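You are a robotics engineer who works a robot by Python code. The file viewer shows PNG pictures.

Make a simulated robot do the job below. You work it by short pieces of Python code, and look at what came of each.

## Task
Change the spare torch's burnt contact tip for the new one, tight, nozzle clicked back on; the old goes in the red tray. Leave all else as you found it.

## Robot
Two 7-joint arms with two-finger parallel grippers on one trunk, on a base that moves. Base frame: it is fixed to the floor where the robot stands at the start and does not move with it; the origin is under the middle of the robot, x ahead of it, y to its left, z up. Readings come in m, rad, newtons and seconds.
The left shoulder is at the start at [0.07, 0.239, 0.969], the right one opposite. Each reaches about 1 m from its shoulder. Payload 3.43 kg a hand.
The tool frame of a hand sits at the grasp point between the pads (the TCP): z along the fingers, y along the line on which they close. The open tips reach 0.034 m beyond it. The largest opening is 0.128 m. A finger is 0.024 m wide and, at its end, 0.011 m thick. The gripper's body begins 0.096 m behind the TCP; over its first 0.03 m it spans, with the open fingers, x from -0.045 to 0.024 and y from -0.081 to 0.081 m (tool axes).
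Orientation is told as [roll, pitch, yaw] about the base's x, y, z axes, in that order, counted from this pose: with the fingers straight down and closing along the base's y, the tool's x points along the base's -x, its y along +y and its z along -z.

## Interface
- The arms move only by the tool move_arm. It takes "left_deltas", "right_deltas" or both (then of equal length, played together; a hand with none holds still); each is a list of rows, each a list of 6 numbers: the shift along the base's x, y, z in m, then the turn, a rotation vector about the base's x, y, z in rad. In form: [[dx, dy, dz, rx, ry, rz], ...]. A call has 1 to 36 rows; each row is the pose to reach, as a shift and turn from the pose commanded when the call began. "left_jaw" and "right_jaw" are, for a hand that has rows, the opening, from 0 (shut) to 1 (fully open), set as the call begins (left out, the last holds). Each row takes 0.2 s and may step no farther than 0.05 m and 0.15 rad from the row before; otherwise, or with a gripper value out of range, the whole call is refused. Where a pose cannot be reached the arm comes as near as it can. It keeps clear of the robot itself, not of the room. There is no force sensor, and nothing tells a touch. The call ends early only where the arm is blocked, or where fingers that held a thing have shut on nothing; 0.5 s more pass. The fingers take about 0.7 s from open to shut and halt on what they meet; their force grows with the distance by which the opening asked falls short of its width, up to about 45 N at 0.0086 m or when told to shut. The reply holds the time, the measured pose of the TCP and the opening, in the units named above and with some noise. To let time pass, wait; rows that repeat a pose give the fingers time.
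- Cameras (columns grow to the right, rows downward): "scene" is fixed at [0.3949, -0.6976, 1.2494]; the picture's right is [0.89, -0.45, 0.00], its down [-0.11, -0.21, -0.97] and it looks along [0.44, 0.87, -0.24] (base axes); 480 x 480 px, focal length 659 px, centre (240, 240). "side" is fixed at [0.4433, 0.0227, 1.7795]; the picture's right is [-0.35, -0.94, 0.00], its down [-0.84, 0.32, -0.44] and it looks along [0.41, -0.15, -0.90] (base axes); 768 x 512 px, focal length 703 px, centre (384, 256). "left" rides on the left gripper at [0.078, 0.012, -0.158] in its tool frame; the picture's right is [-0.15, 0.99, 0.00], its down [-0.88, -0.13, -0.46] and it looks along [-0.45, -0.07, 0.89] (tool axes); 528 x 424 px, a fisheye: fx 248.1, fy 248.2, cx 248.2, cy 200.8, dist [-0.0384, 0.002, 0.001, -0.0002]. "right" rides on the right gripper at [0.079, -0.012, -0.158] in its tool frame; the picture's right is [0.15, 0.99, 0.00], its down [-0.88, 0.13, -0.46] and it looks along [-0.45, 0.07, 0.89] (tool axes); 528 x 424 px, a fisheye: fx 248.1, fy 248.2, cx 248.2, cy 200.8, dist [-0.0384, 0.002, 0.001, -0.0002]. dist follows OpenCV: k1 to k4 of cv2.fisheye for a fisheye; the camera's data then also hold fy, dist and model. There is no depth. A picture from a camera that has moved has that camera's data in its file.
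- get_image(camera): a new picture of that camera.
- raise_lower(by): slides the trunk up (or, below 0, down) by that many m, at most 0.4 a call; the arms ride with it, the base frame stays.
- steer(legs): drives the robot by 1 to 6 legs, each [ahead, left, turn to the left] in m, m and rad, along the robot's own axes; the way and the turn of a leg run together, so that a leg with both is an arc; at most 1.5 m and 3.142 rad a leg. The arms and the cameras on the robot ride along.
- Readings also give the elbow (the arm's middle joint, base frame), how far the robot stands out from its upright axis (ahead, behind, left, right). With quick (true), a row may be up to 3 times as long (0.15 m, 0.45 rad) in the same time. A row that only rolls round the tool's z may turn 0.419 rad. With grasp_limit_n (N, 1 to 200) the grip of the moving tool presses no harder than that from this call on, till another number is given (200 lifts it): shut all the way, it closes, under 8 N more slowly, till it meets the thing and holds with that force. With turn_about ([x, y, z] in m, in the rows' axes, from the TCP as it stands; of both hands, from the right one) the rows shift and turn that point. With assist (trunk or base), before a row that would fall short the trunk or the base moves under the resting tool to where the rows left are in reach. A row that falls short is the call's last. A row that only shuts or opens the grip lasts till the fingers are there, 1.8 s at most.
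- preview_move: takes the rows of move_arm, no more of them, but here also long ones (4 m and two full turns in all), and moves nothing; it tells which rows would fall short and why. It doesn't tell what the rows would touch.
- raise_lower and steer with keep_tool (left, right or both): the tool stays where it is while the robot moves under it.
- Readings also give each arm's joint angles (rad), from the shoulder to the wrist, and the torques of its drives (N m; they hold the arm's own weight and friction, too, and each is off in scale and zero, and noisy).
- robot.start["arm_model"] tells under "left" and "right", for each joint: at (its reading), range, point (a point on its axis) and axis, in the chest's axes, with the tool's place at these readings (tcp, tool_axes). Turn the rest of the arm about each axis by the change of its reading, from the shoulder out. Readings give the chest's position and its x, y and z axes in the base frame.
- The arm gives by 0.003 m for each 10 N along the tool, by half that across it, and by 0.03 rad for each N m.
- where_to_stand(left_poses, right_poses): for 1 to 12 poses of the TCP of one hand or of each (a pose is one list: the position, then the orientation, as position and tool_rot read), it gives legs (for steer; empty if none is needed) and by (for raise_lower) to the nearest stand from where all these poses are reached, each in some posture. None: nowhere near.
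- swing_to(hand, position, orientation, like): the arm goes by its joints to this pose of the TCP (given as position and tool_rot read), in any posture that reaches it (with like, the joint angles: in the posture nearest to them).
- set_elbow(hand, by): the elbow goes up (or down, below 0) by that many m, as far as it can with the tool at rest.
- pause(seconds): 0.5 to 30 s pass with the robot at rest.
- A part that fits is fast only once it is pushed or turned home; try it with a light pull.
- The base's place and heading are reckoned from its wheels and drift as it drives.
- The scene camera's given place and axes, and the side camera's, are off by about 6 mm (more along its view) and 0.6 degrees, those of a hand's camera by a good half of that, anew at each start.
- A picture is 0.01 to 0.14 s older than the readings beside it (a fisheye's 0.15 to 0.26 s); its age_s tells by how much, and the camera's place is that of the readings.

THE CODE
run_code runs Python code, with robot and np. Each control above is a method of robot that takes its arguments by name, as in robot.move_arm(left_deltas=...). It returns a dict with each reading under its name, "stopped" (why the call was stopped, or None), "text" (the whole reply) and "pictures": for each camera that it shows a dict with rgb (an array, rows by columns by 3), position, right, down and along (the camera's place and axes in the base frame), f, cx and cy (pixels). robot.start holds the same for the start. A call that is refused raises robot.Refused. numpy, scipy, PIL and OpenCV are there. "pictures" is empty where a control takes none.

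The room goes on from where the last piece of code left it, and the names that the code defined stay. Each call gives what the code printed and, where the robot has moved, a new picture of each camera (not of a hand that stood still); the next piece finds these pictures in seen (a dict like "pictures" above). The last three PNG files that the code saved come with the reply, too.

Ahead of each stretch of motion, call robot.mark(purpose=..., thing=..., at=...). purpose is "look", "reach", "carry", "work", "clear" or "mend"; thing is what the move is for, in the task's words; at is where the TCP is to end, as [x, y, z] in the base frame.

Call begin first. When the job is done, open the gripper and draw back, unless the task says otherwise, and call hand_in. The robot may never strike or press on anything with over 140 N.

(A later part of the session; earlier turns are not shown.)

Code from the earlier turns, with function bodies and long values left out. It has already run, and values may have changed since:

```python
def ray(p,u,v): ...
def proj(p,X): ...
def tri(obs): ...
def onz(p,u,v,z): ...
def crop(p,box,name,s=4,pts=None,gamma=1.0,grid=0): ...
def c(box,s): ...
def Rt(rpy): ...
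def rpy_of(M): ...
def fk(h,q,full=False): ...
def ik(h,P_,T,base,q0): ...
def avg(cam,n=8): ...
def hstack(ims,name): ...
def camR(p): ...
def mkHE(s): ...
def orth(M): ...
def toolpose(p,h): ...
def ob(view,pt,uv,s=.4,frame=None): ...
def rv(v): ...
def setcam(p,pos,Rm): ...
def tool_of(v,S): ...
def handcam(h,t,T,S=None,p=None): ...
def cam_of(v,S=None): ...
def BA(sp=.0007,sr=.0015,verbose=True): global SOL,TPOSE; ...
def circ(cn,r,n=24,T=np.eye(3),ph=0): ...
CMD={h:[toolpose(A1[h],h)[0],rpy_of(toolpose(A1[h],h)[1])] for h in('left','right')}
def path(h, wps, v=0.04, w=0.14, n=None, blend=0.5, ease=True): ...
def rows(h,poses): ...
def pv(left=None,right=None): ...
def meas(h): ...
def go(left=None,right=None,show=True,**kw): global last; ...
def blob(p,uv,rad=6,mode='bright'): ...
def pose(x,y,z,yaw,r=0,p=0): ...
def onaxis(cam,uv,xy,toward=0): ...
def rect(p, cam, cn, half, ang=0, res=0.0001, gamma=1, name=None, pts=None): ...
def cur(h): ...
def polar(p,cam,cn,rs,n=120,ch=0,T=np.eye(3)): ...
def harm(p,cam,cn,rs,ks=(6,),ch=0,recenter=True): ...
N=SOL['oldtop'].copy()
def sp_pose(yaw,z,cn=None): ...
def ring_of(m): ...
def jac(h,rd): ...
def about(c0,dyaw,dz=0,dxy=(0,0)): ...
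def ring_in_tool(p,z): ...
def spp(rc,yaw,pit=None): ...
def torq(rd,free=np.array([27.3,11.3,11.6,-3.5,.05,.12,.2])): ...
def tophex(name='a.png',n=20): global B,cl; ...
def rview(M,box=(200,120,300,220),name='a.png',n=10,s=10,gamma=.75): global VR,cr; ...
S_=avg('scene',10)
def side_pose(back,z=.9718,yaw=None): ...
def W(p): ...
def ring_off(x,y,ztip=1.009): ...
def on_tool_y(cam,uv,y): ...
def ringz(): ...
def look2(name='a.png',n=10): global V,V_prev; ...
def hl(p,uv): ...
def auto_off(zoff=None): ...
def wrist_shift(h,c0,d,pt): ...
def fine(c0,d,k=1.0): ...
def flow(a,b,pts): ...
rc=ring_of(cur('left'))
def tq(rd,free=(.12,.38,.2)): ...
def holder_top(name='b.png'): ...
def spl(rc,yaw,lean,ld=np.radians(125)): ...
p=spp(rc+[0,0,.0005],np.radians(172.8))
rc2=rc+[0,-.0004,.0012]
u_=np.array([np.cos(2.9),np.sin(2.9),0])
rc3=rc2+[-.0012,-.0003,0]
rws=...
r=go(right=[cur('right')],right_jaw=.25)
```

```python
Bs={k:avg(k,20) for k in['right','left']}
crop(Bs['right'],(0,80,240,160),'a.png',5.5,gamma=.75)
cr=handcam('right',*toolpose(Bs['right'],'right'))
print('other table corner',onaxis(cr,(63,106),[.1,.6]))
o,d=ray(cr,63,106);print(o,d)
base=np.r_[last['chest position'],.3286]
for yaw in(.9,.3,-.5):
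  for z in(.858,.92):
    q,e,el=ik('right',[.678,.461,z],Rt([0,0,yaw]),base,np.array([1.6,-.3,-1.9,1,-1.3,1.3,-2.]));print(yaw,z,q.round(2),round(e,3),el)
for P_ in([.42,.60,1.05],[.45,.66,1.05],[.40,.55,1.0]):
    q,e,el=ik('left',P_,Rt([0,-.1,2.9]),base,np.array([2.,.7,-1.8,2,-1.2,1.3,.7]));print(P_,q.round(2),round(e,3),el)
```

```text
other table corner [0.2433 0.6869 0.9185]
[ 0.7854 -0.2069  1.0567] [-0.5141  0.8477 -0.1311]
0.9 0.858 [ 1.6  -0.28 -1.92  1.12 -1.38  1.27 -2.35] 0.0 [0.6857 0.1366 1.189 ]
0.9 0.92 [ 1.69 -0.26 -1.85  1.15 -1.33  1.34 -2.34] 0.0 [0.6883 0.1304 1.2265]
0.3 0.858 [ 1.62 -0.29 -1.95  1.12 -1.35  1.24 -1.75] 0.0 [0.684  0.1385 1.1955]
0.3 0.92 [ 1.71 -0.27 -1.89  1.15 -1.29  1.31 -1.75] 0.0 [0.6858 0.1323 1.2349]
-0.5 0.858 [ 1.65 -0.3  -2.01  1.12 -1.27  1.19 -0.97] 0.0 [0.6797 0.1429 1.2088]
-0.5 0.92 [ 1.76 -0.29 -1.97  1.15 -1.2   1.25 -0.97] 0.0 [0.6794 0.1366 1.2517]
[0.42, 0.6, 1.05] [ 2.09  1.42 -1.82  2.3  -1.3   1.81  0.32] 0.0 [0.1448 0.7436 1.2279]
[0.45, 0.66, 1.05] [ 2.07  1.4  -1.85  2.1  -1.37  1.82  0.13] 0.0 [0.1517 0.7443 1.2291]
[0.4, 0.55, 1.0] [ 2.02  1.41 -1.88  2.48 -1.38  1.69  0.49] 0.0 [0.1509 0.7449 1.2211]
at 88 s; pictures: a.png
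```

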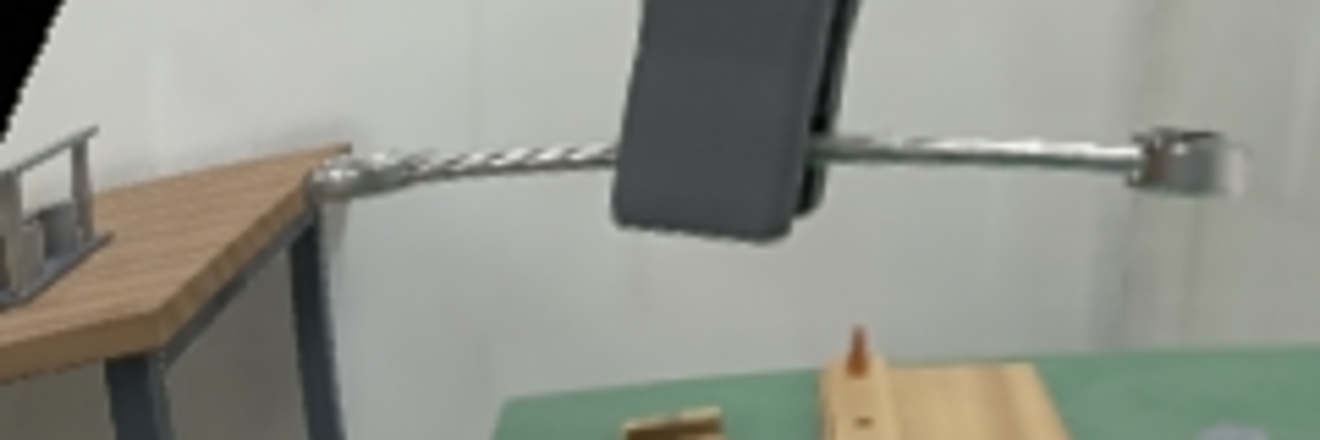

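```python
tl,Tl=toolpose(Bs['left'],'left');f_=c((0,80),5.5)
pts=np.array([on_tool_y(cr,f_(*xy),y) for xy,y in(((440,166),0),((605,155),0),((850,149),0),((1120,158),0))]);print(pts,np.polyfit(pts[:,0],pts[:,2],1))
print('ring top',on_tool_y(cr,f_(1190,137),0))
PARK=np.r_[.40,.58,1.05,0,-.1,2.4]
pl=path('left',[(.68,.15,1.07,2.9,0,-.1),W(PARK)],v=.045)
y1=np.radians(12.2-240);ZT=1.0205
pr=path('right',[W(side_pose(.035,.985)),(.83,-.095,1.06,-2.1,0,1.0),(N[0],N[1]-.01,1.085,-3.5,0,.1),(N[0],N[1],1.05,y1,0,0),(N[0],N[1],ZT,y1)],v=.03,w=.14)
pr=np.vstack([[cur('right')]*3,pr]);pl=np.vstack([pl]+[pl[-1]]*(len(pr)-len(pl)))
def tipgap(p):
    T=Rt(p[3:]);ax=np.array([[*N[:2],z] for z in np.linspace(.93,1.01,17)]);q=(ax-p[:3])@T;w=.016
    dx=np.maximum(abs(q[:,0])-.012,0);dz=np.maximum(q[:,2]-.034,0);dy=np.maximum(np.maximum(w-abs(q[:,1]),abs(q[:,1])-w-.015),0)
    return (np.sqrt(dx**2+dy**2+dz**2)-np.where(ax[:,2]>.985,.006,np.where(ax[:,2]>.959,.0075,.011))).min()
for a,b in zip(pl,pr):print(np.linalg.norm((a-b)[:2]).round(3),b.round(3),round(tipgap(b),4))
pv(pl,pr)
```

```text
[[-0.0423  0.      0.0309]
 [-0.0152  0.      0.0273]
 [ 0.0204  0.      0.0225]
 [ 0.0569  0.      0.0177]] [-0.1327  0.0252]
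ring top [0.0654 0.     0.013 ]
0.105 [ 0.826 -0.053  0.975  0.     1.521 -1.772] 0.0064
0.14 [ 0.826 -0.053  0.975  0.     1.521 -1.772] 0.0064
0.179 [ 0.826 -0.053  0.975  0.     1.521 -1.772] 0.0064
0.23 [ 0.824 -0.066  0.98   0.     1.521 -1.772] 0.0085
0.29 [ 0.821 -0.087  0.996  0.     1.454 -1.814] 0.0165
0.338 [ 0.823 -0.09   1.013  0.     1.338 -1.887] 0.0159
0.385 [ 0.825 -0.092  1.029  0.     1.223 -1.959] 0.019
0.431 [ 0.827 -0.092  1.042  0.     1.115 -2.043] 0.0223
0.475 [ 0.828 -0.09   1.05   0.     1.021 -2.142] 0.0228
0.517 [ 0.829 -0.088  1.056  0.     0.935 -2.248] 0.0222
0.56 [ 0.829 -0.084  1.061  0.     0.852 -2.357] 0.0216
0.601 [ 0.83  -0.081  1.065  0.     0.772 -2.468] 0.0212
0.643 [ 0.83  -0.077  1.068  0.     0.695 -2.58 ] 0.021
0.684 [ 0.83  -0.073  1.07   0.     0.619 -2.694] 0.0212
0.725 [ 0.83  -0.069  1.073  0.     0.545 -2.808] 0.0218
0.757 [ 0.83  -0.065  1.075  0.     0.471 -2.923] 0.023
0.771 [ 0.83  -0.06   1.077  0.     0.397 -3.038] 0.0248
0.768 [ 0.83  -0.056  1.079  0.     0.324 -3.154] 0.0265
0.765 [ 0.83  -0.052  1.079  0.     0.254 -3.271] 0.0275
0.761 [ 0.83  -0.048  1.079  0.     0.188 -3.391] 0.0277
0.758 [ 0.83  -0.044  1.077  0.     0.128 -3.514] 0.0269
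0.755 [ 0.83  -0.041  1.073  0.     0.078 -3.64 ] 0.0243
0.753 [ 0.83  -0.038  1.065  0.     0.043 -3.772] 0.0183
0.75 [ 0.83  -0.035  1.053  0.     0.015 -3.906] 0.0113
0.749 [ 0.83  -0.033  1.032  0.     0.    -3.976] 0.01
0.749 [ 0.83  -0.033  1.02   0.     0.    -3.976] 0.0086
every row is in reach
at 88 s; pictures: scene, side
```

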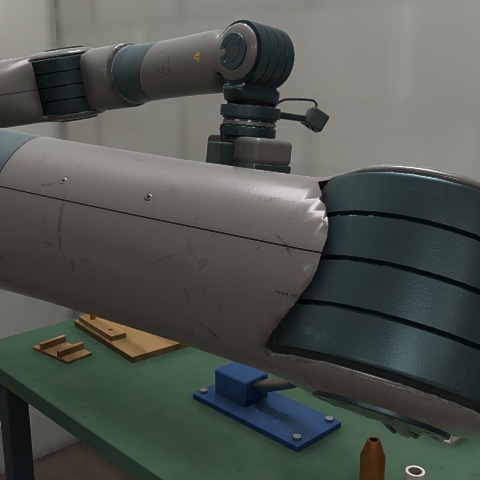

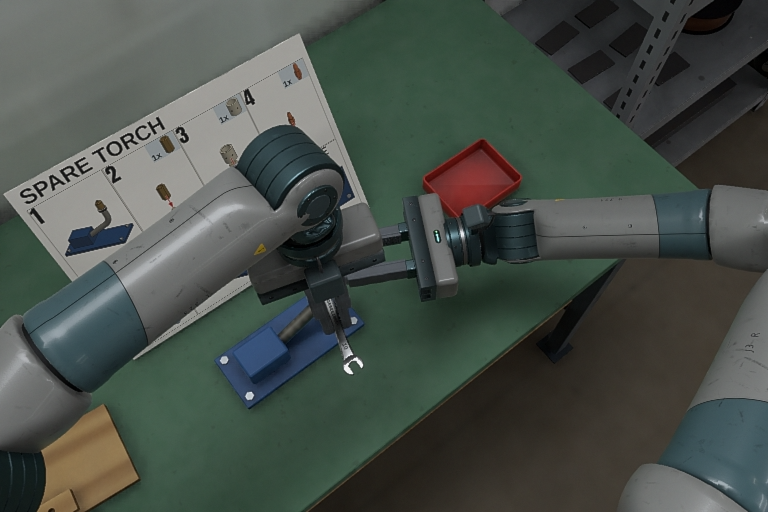

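```python
robot.mark(purpose='reach',thing='burnt contact tip',at=[N[0],N[1],ZT])
r=go(left=pl,right=pr,right_jaw=.22)
print([l for l in r['text'].split('\n') if 'allow' in l or 'short' in l])
def tipview(name='a.png',ztop=1.009,n=10):
    global VS
    m=meas('right');VS=avg('scene',n)
    a=rview([m[:3]+Rt(m[3:])@[0,0,m[2]-z] for z in(ztop,ztop-.014,ztop-.0247)],(218,135,278,200),None,n,11,.65)
    hstack([a,crop(VS,(282,265,332,330),None,11,gamma=.65)],name)
tipview()
```

```text
left cmd [ 0.4   0.58  1.05  0.   -0.1   2.4 ] meas [ 0.3975  0.5818  1.051   0.0046 -0.0989  2.3996] err [-2.5  1.8  1.   4.6  1.1 -0.4] 
   w 0.0098 q [1.689, 1.44, -1.335, 2.424, -1.293, 1.888, -0.054] tau [11.32, 1.48, 10.02, -1.51, -0.07, 0.18, 0.27]
right cmd [ 0.8303 -0.0333  1.0205  0.      0.     -3.9759] meas [ 0.8322 -0.0347  1.0202  0.0001  0.0035 -3.9753] err [ 1.9 -1.4 -0.3  0.1  3.5  0.6] 
   w 0.0282 q [1.813, 0.942, -1.705, 1.941, -1.419, 1.574, 2.154] tau [22.38, -3.01, 8.72, -2.57, -0.08, -0.14, -0.22]
["left joints allow a turn about the tool's z of: [2.967, -2.967]", "right joints allow a turn about the tool's z of: [0.873, -5.061]"]
at 95 s; pictures: scene, right, left, side, a.png
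```

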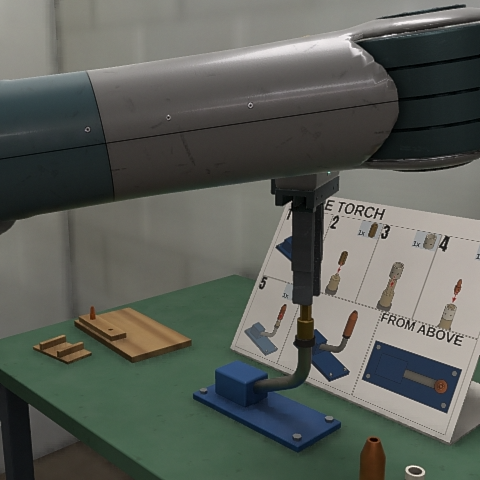

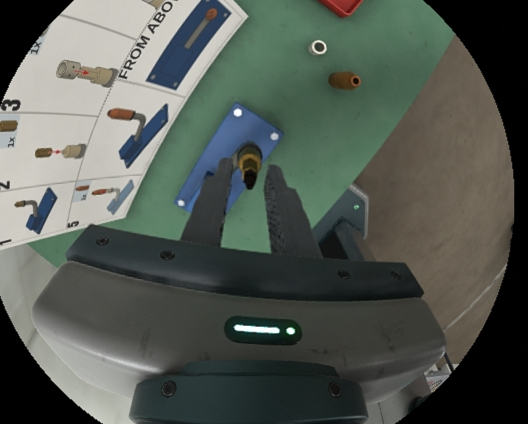

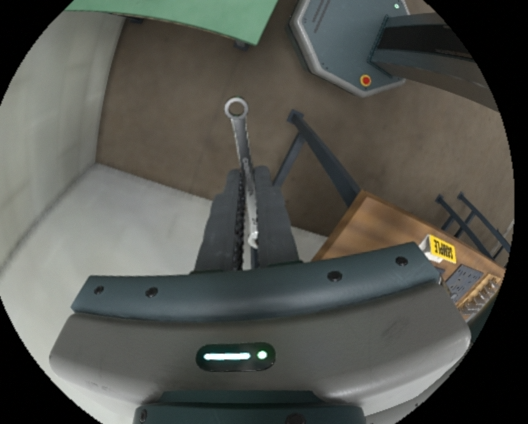

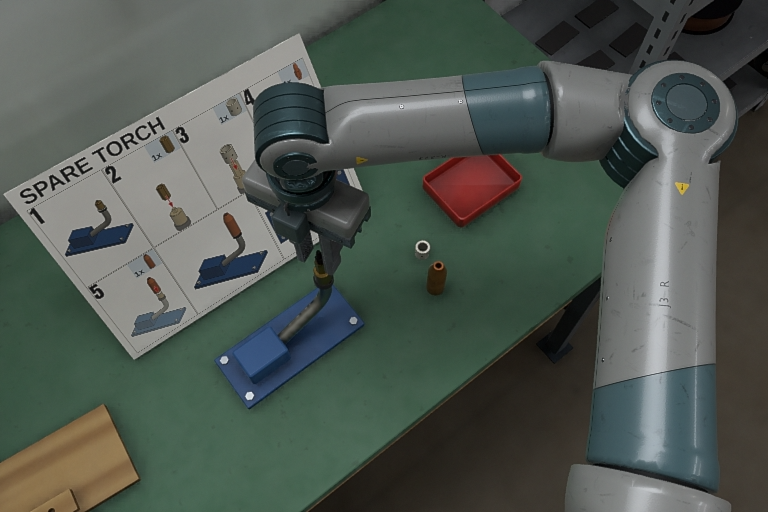

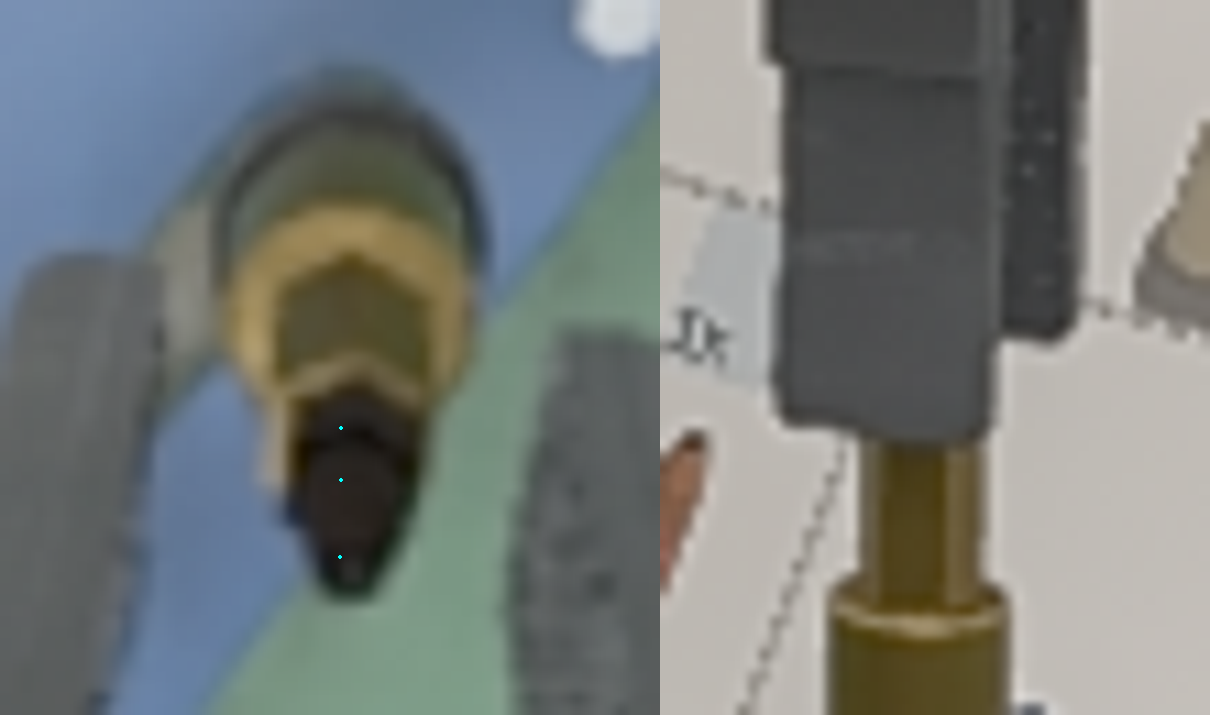

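```python
def tip_off(x,y,z):
    t,T=toolpose(VR,'right');p=onz(cr,218+x/11,135+y/11,z);ax=t+T@[0,0,t[2]-z];d=(p-ax)[:2];print('offset mm',(d*1000).round(2),'tool',(T.T@(p-ax)*1000).round(2));return d
d=tip_off(350,575,1.009)
c1=cur('right')+[d[0],d[1],.003,0,0,0]
r=go(right=[c1]);r=go(right=[c1],right_jaw=0)
tipview('b.png')
def roll(c0,dyaw,dz=0,step=.38):
    n=int(np.ceil(abs(dyaw)/step))+1;w=np.ones(n);w[0]=.55;w[-1]=.5;s=np.cumsum(w)/w.sum()
    T=Rt(c0[3:]);out=[]
    for k in s:
        e=rpy_of(T@rv([0,0,-dyaw*k]));e[2]=c0[5]+dyaw*k+(e[2]-c0[5]-dyaw*k+np.pi)%(2*np.pi)-np.pi;out.append(np.r_[c0[:3]+[0,0,dz*k],e])
    return out
if r['right_gripper_width']<.0112:
    robot.mark(purpose='work',thing='burnt contact tip',at=c1[:3].tolist())
    r=go(right=roll(c1,np.radians(30),0,.25))
    tipview()
```

```text
offset mm [-1.49  0.34] tool [-1.25  0.88 -0.  ]
right cmd [ 0.8288 -0.033   1.0235  0.      0.     -3.9759] meas [ 0.8295 -0.0335  1.023  -0.0015  0.0017 -3.9789] err [ 0.7 -0.6 -0.5 -1.5  1.7 -3.1] 
   w 0.0282 q [1.84, 0.941, -1.731, 1.944, -1.407, 1.564, 2.155] tau [22.71, -3.87, 8.72, -1.85, 0.05, -0.19, -0.19]
right cmd [ 0.8288 -0.033   1.0235  0.      0.     -3.9759] meas [ 0.831  -0.0342  1.0223  0.0006  0.0024 -3.9771] err [ 2.2 -1.2 -1.2  0.6  2.4 -1.2] 
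   w 0.0087 q [1.841, 0.939, -1.733, 1.943, -1.405, 1.566, 2.154] tau [22.53, -3.27, 9.12, -2.53, -0.11, -0.04, -0.2]
right cmd [ 0.8288 -0.033   1.0235  0.      0.     -3.4523] meas [ 0.8309 -0.0326  1.023   0.0043  0.0033 -3.451 ] err [ 2.1  0.4 -0.5  4.3  3.3  1.3] 
   w 0.0087 q [1.81, 0.939, -1.691, 1.944, -1.417, 1.59, 1.634] tau [22.39, -3.81, 9.28, -2.22, 0.38, -0.28, -0.23]
at 98 s; pictures: scene, right, side, b.png, a.png
```

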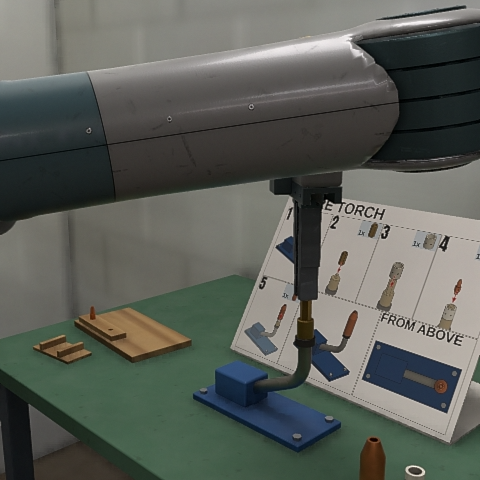

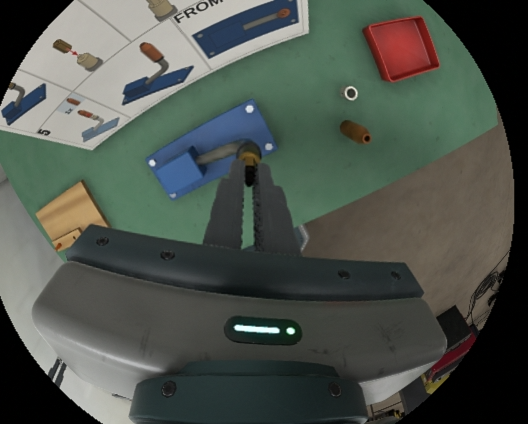

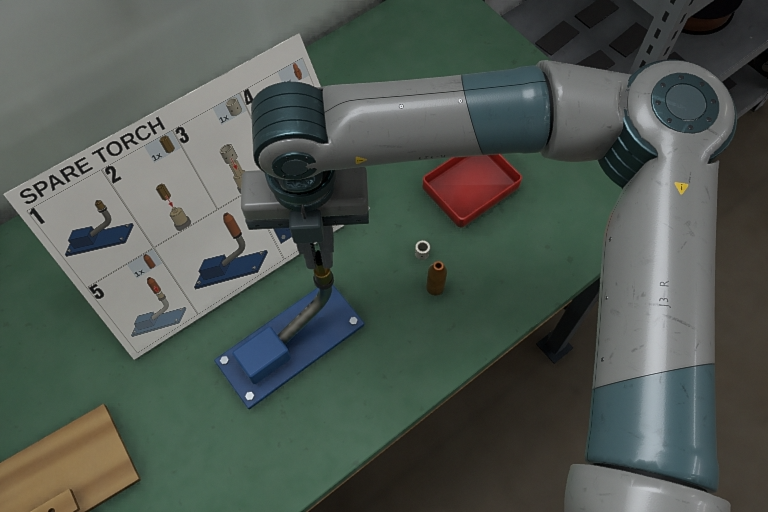

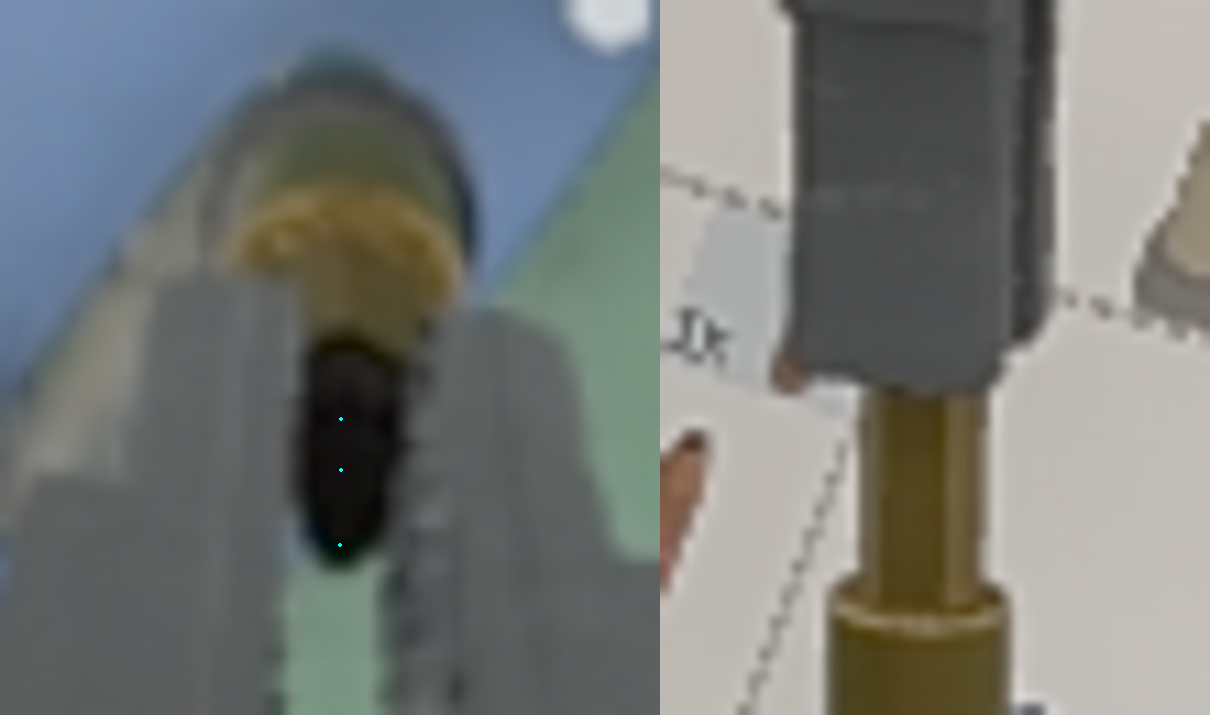

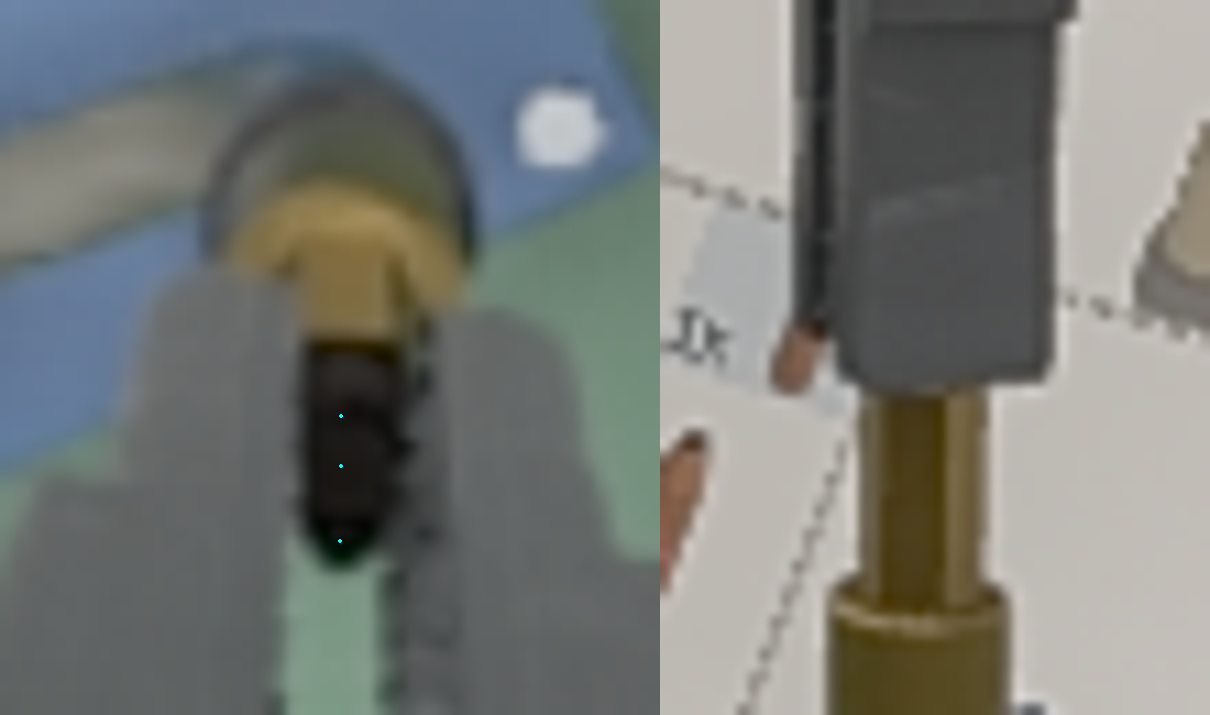

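```python
HOLD_REF=VS
r=go(right=roll(cur('right'),np.radians(256),.0015));tipview()
print([l for l in r['text'].split('\n') if 'allow' in l or 'short' in l])
```

```text
right cmd [ 0.8288 -0.033   1.025   0.      0.      1.0158] meas [ 0.8309 -0.0334  1.0225 -0.0027 -0.0011  1.0189] err [ 2.1 -0.4 -2.5 -2.7 -1.1  3.1] 
   w 0.0087 q [1.703, 0.946, -1.539, 1.946, -1.452, 1.669, -2.826] tau [24.02, -1.72, 9.43, -0.41, 1.02, 0.15, -0.18]
["right joints allow a turn about the tool's z of: [5.76, -0.175]"]
at 101 s; pictures: scene, right, side, a.png
```

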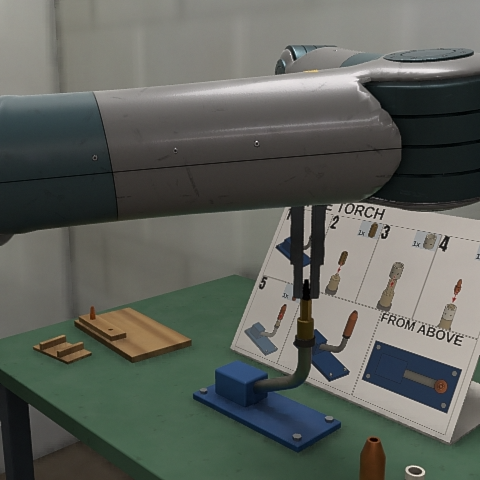

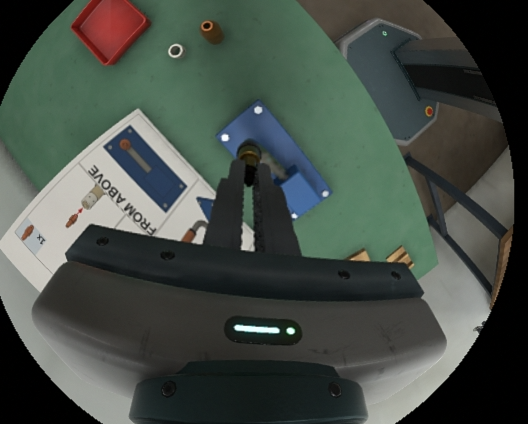

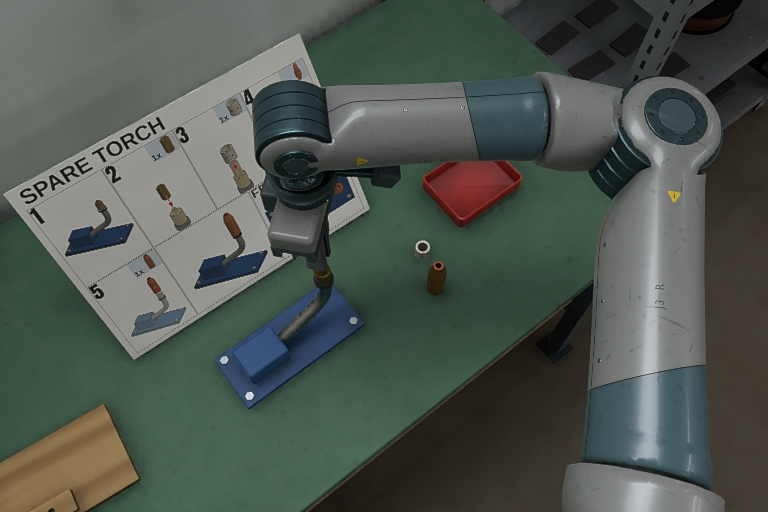

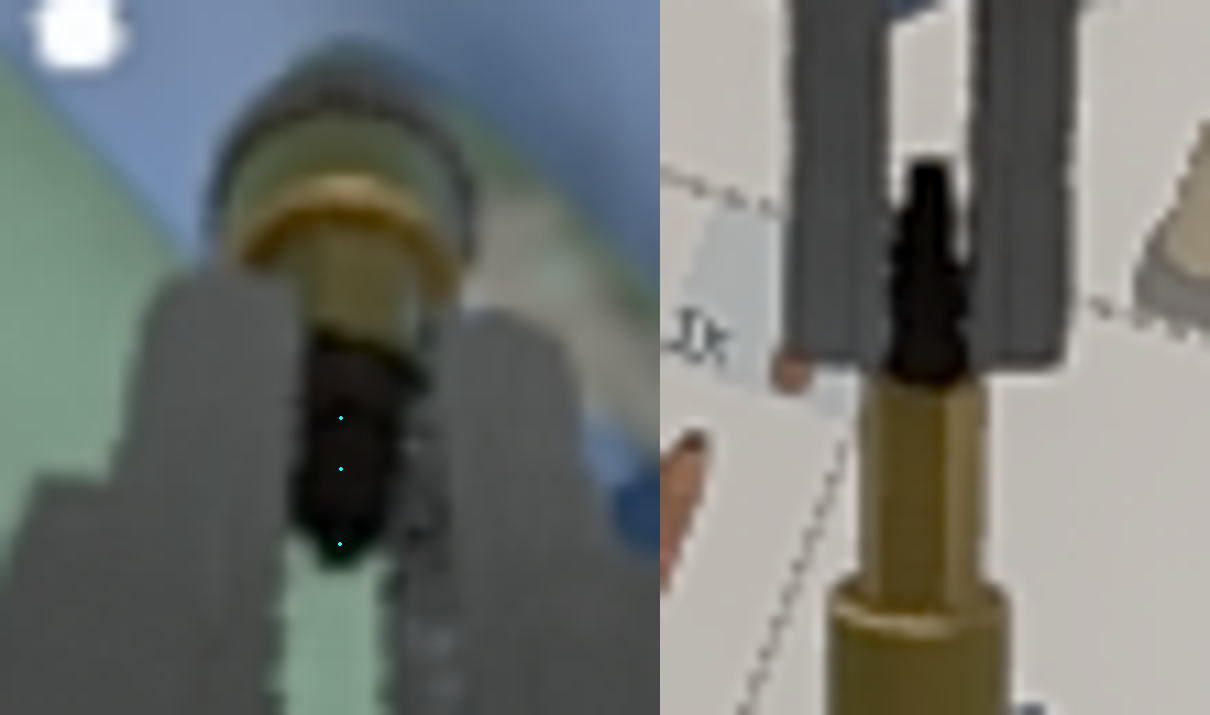

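```python
TURNED=53+286
def regrip(dyaw,dz=0,dxy=(0,0)):
    c0=cur('right')
    go(right=[c0],right_jaw=.17,show=False)
    return go(right=roll(c0,dyaw,dz))
r=regrip(np.radians(-300),-.0008);tipview(ztop=1.010);print(r['right_elbow'])
```

```text
right cmd [ 0.8288 -0.033   1.0242  0.      0.     -4.2202] meas [ 0.8296 -0.0328  1.0245  0.0032 -0.0023 -4.2184] err [ 0.8  0.1  0.3  3.2 -2.3  1.9] 
   w 0.0219 q [1.85, 0.939, -1.742, 1.943, -1.396, 1.56, 2.393] tau [22.84, -4.1, 8.94, -2.37, 0.03, -0.03, -0.19]
[0.7102, -0.3526, 1.2587]
at 105 s; pictures: scene, right, side, a.png
```

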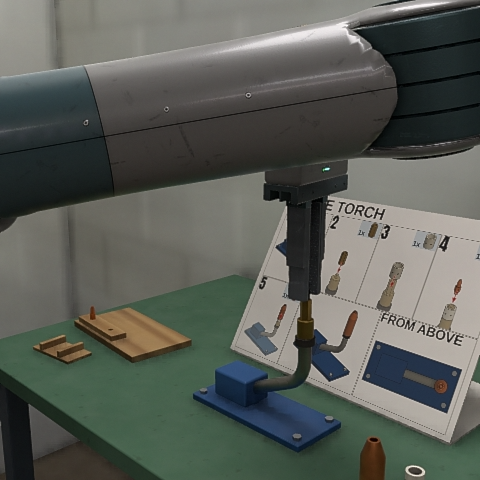

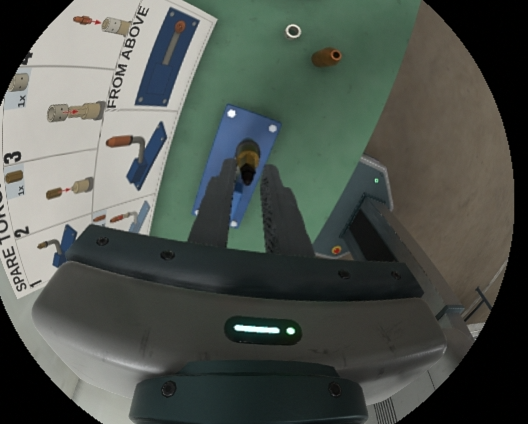

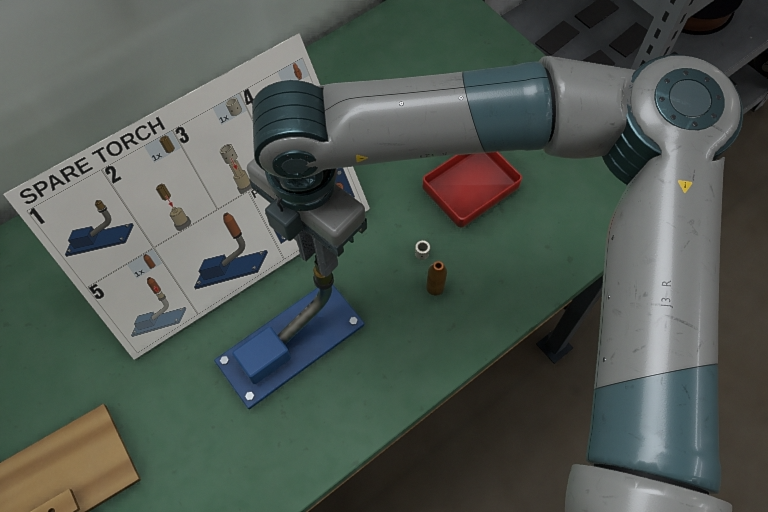

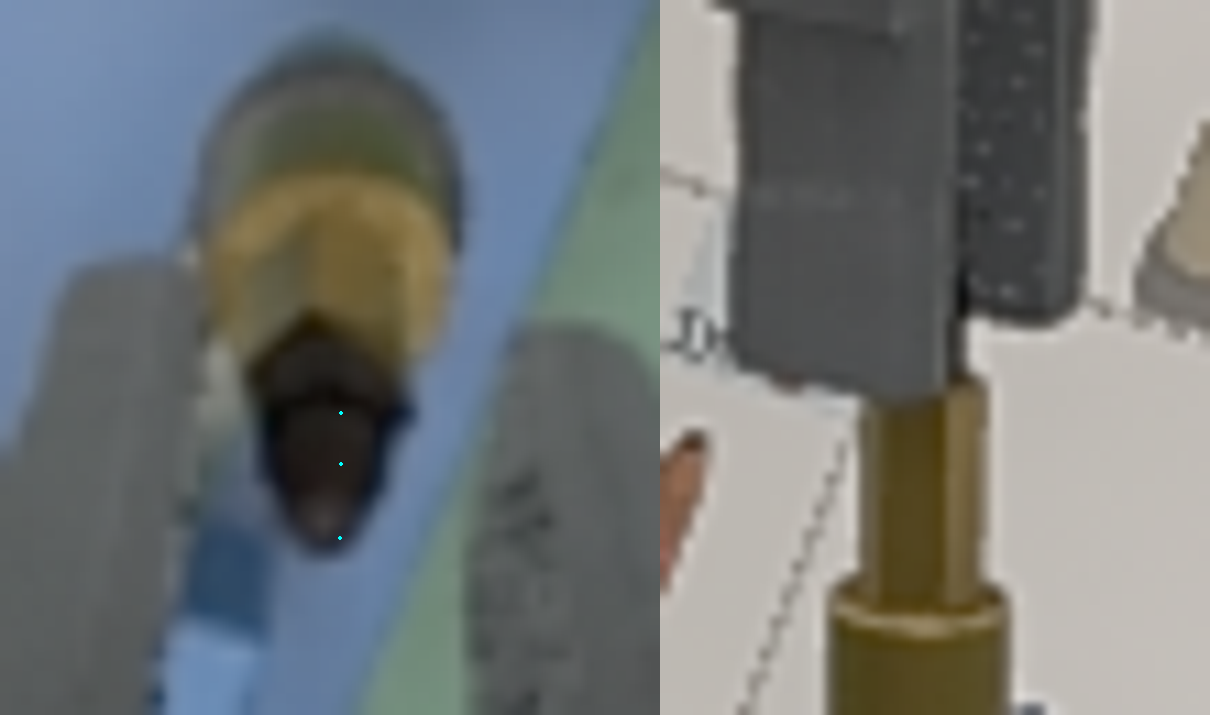

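```python
d=tip_off(323,528,1.010)
c1=cur('right')+[d[0]*.8,d[1]*.5,0,0,0,0]
r=go(right=[c1],right_jaw=0)
r=go(right=roll(c1,np.radians(300),.0022));TURNED+=300;tipview(ztop=1.011)
```

```text
offset mm [1.43 0.14] tool [ 0.56 -1.32 -0.01]
right cmd [ 0.8299 -0.0329  1.0242  0.      0.     -4.2202] meas [ 0.8294 -0.0324  1.023   0.0009  0.0028 -4.2168] err [-0.6  0.5 -1.2  0.9  2.8  3.4] 
   w 0.0086 q [1.85, 0.937, -1.742, 1.943, -1.4, 1.56, 2.395] tau [22.15, -2.18, 8.98, -2.87, -0.22, 0.37, -0.23]
right cmd [ 0.8299 -0.0329  1.0264  0.      0.      1.0158] meas [ 0.831  -0.0317  1.0244 -0.0003 -0.0018  1.0143] err [ 1.1  1.2 -2.  -0.3 -1.8 -1.5] 
   w 0.0086 q [1.689, 0.944, -1.52, 1.941, -1.457, 1.676, -2.822] tau [23.84, -1.9, 9.86, -1.88, 0.23, 0.13, -0.25]
at 109 s; pictures: scene, right, side, a.png
```

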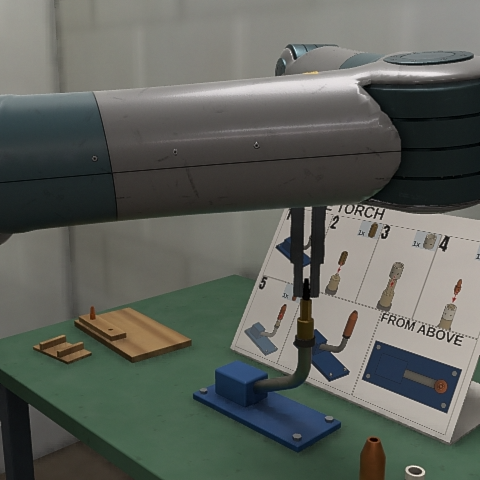

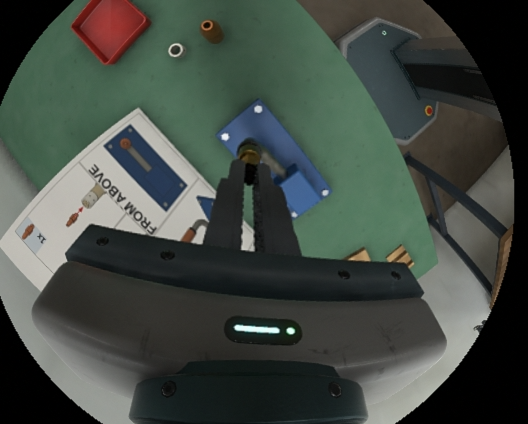

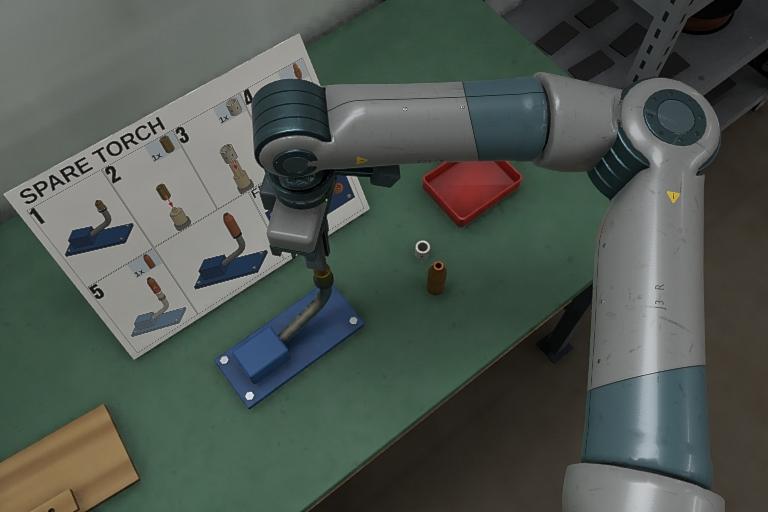

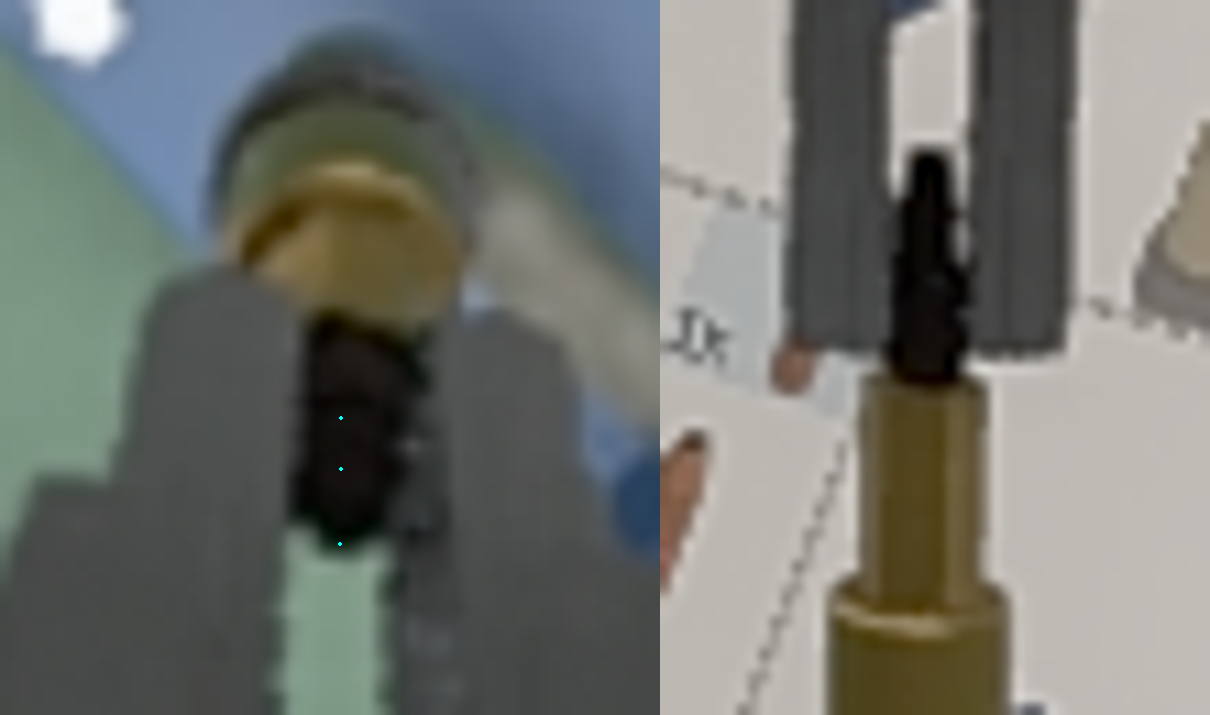

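```python
VS0=VS
r=go(right=[cur('right')+[0,0,.002,0,0,0]]);tipview(ztop=1.011)
hstack([crop(v,(294,274,320,328),None,16,gamma=.6) for v in(S_,HOLD_REF,VS0,VS)],'b.png')
```

```text
right cmd [ 0.8299 -0.0329  1.0284  0.      0.      1.0158] meas [ 0.8311 -0.0318  1.0244 -0.0004 -0.0014  1.0144] err [ 1.2  1.1 -4.  -0.4 -1.4 -1.4] 
   w 0.0086 q [1.689, 0.944, -1.52, 1.943, -1.456, 1.676, -2.822] tau [26.27, -0.96, 10.51, -1.23, 0.44, 0.32, -0.19]
at 110 s; pictures: scene, side, a.png, b.png
```

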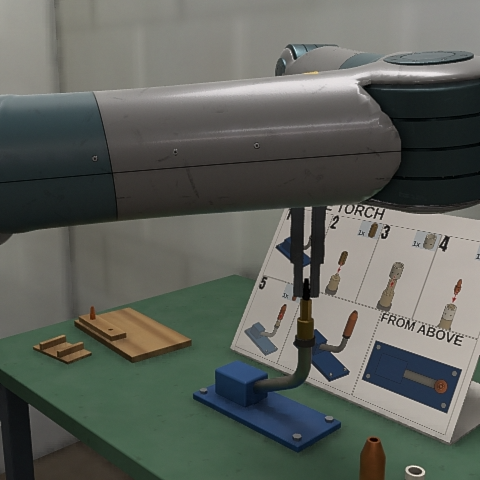

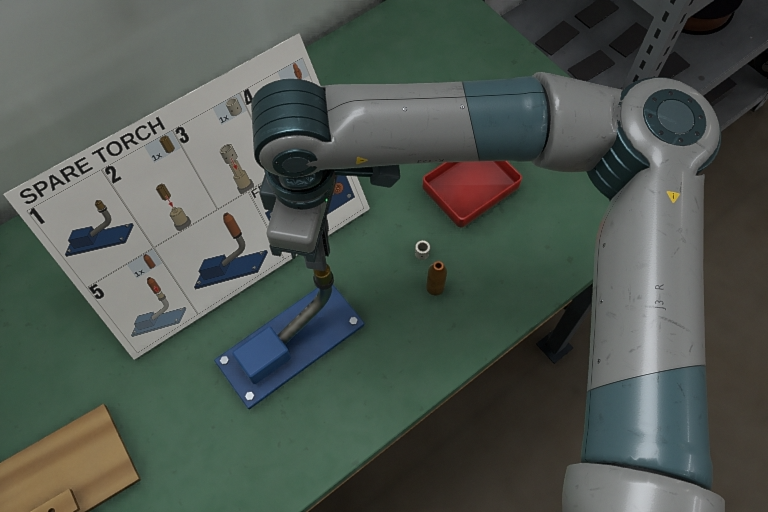

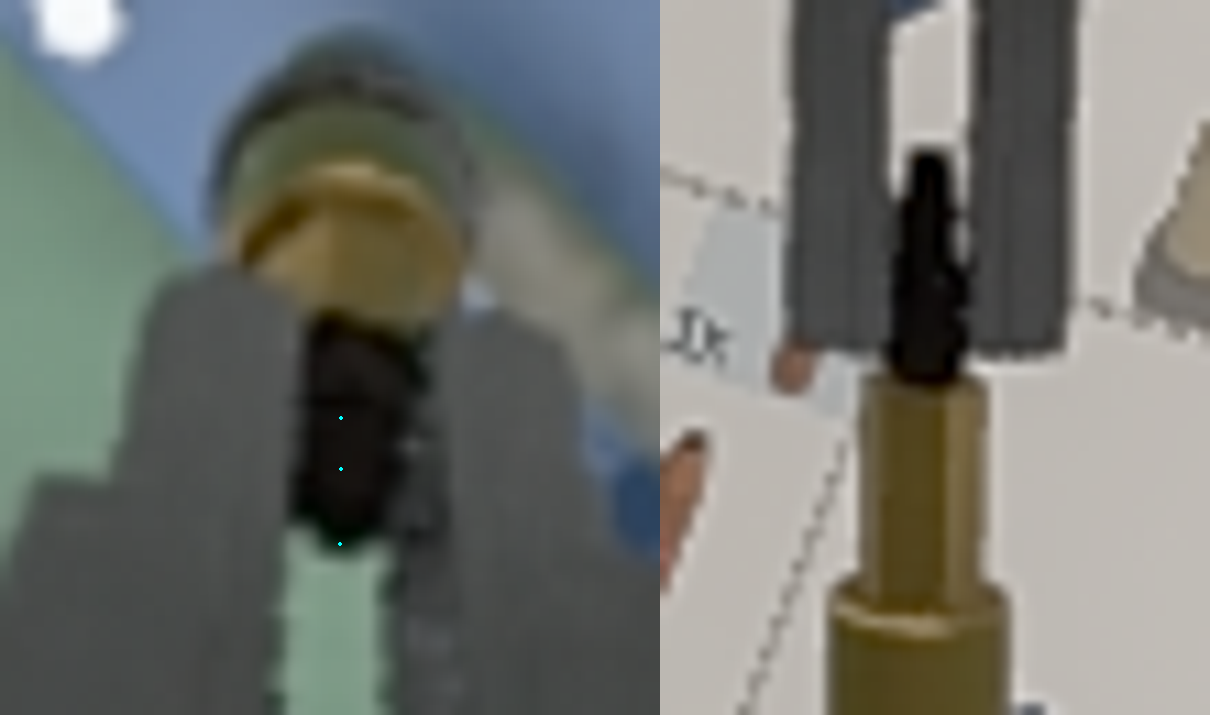

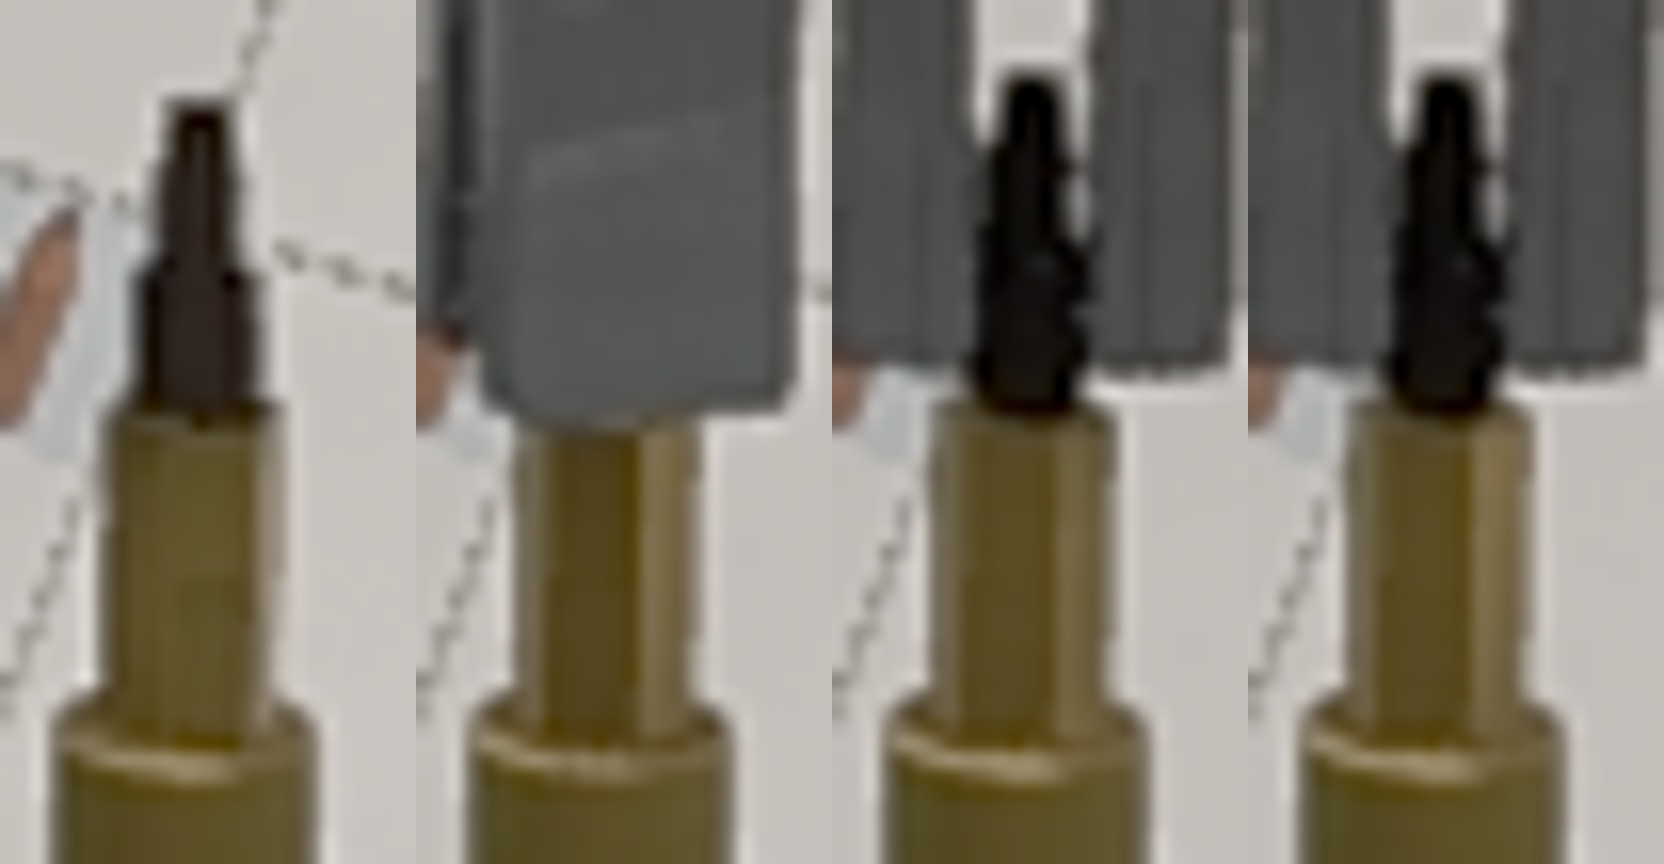

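```python
c0=cur('right')-[0,0,.0028,0,0,0]
go(right=[c0],right_jaw=.17,show=False)
r=go(right=roll(c0,np.radians(-300)),show=False)
r=go(right=[cur('right')],right_jaw=0);tipview('b.png',ztop=1.011)
if .007<r['right_gripper_width']<.0095:
    r=go(right=roll(cur('right'),np.radians(300),.004));TURNED+=300;tipview(ztop=1.012)
```

```text
right cmd [ 0.8299 -0.0329  1.0256  0.      0.     -4.2202] meas [ 0.8306 -0.033   1.0246  0.0056 -0.0002 -4.2177] err [ 0.7 -0.1 -1.   5.6 -0.2  2.5] 
   w 0.0084 q [1.848, 0.935, -1.74, 1.936, -1.395, 1.566, 2.389] tau [23.19, -4.57, 9.47, -2.82, -0.16, -0.5, -0.19]
right cmd [ 0.8299 -0.0329  1.0296  0.      0.      1.0158] meas [ 0.8309 -0.0332  1.0269 -0.0003 -0.0016  1.0163] err [ 0.9 -0.3 -2.7 -0.3 -1.6  0.5] 
   w 0.0084 q [1.682, 0.946, -1.51, 1.944, -1.457, 1.684, -2.822] tau [26.29, -0.35, 11.52, -1.31, 0.32, 0.49, -0.24]
at 119 s; pictures: scene, side, b.png, a.png
```

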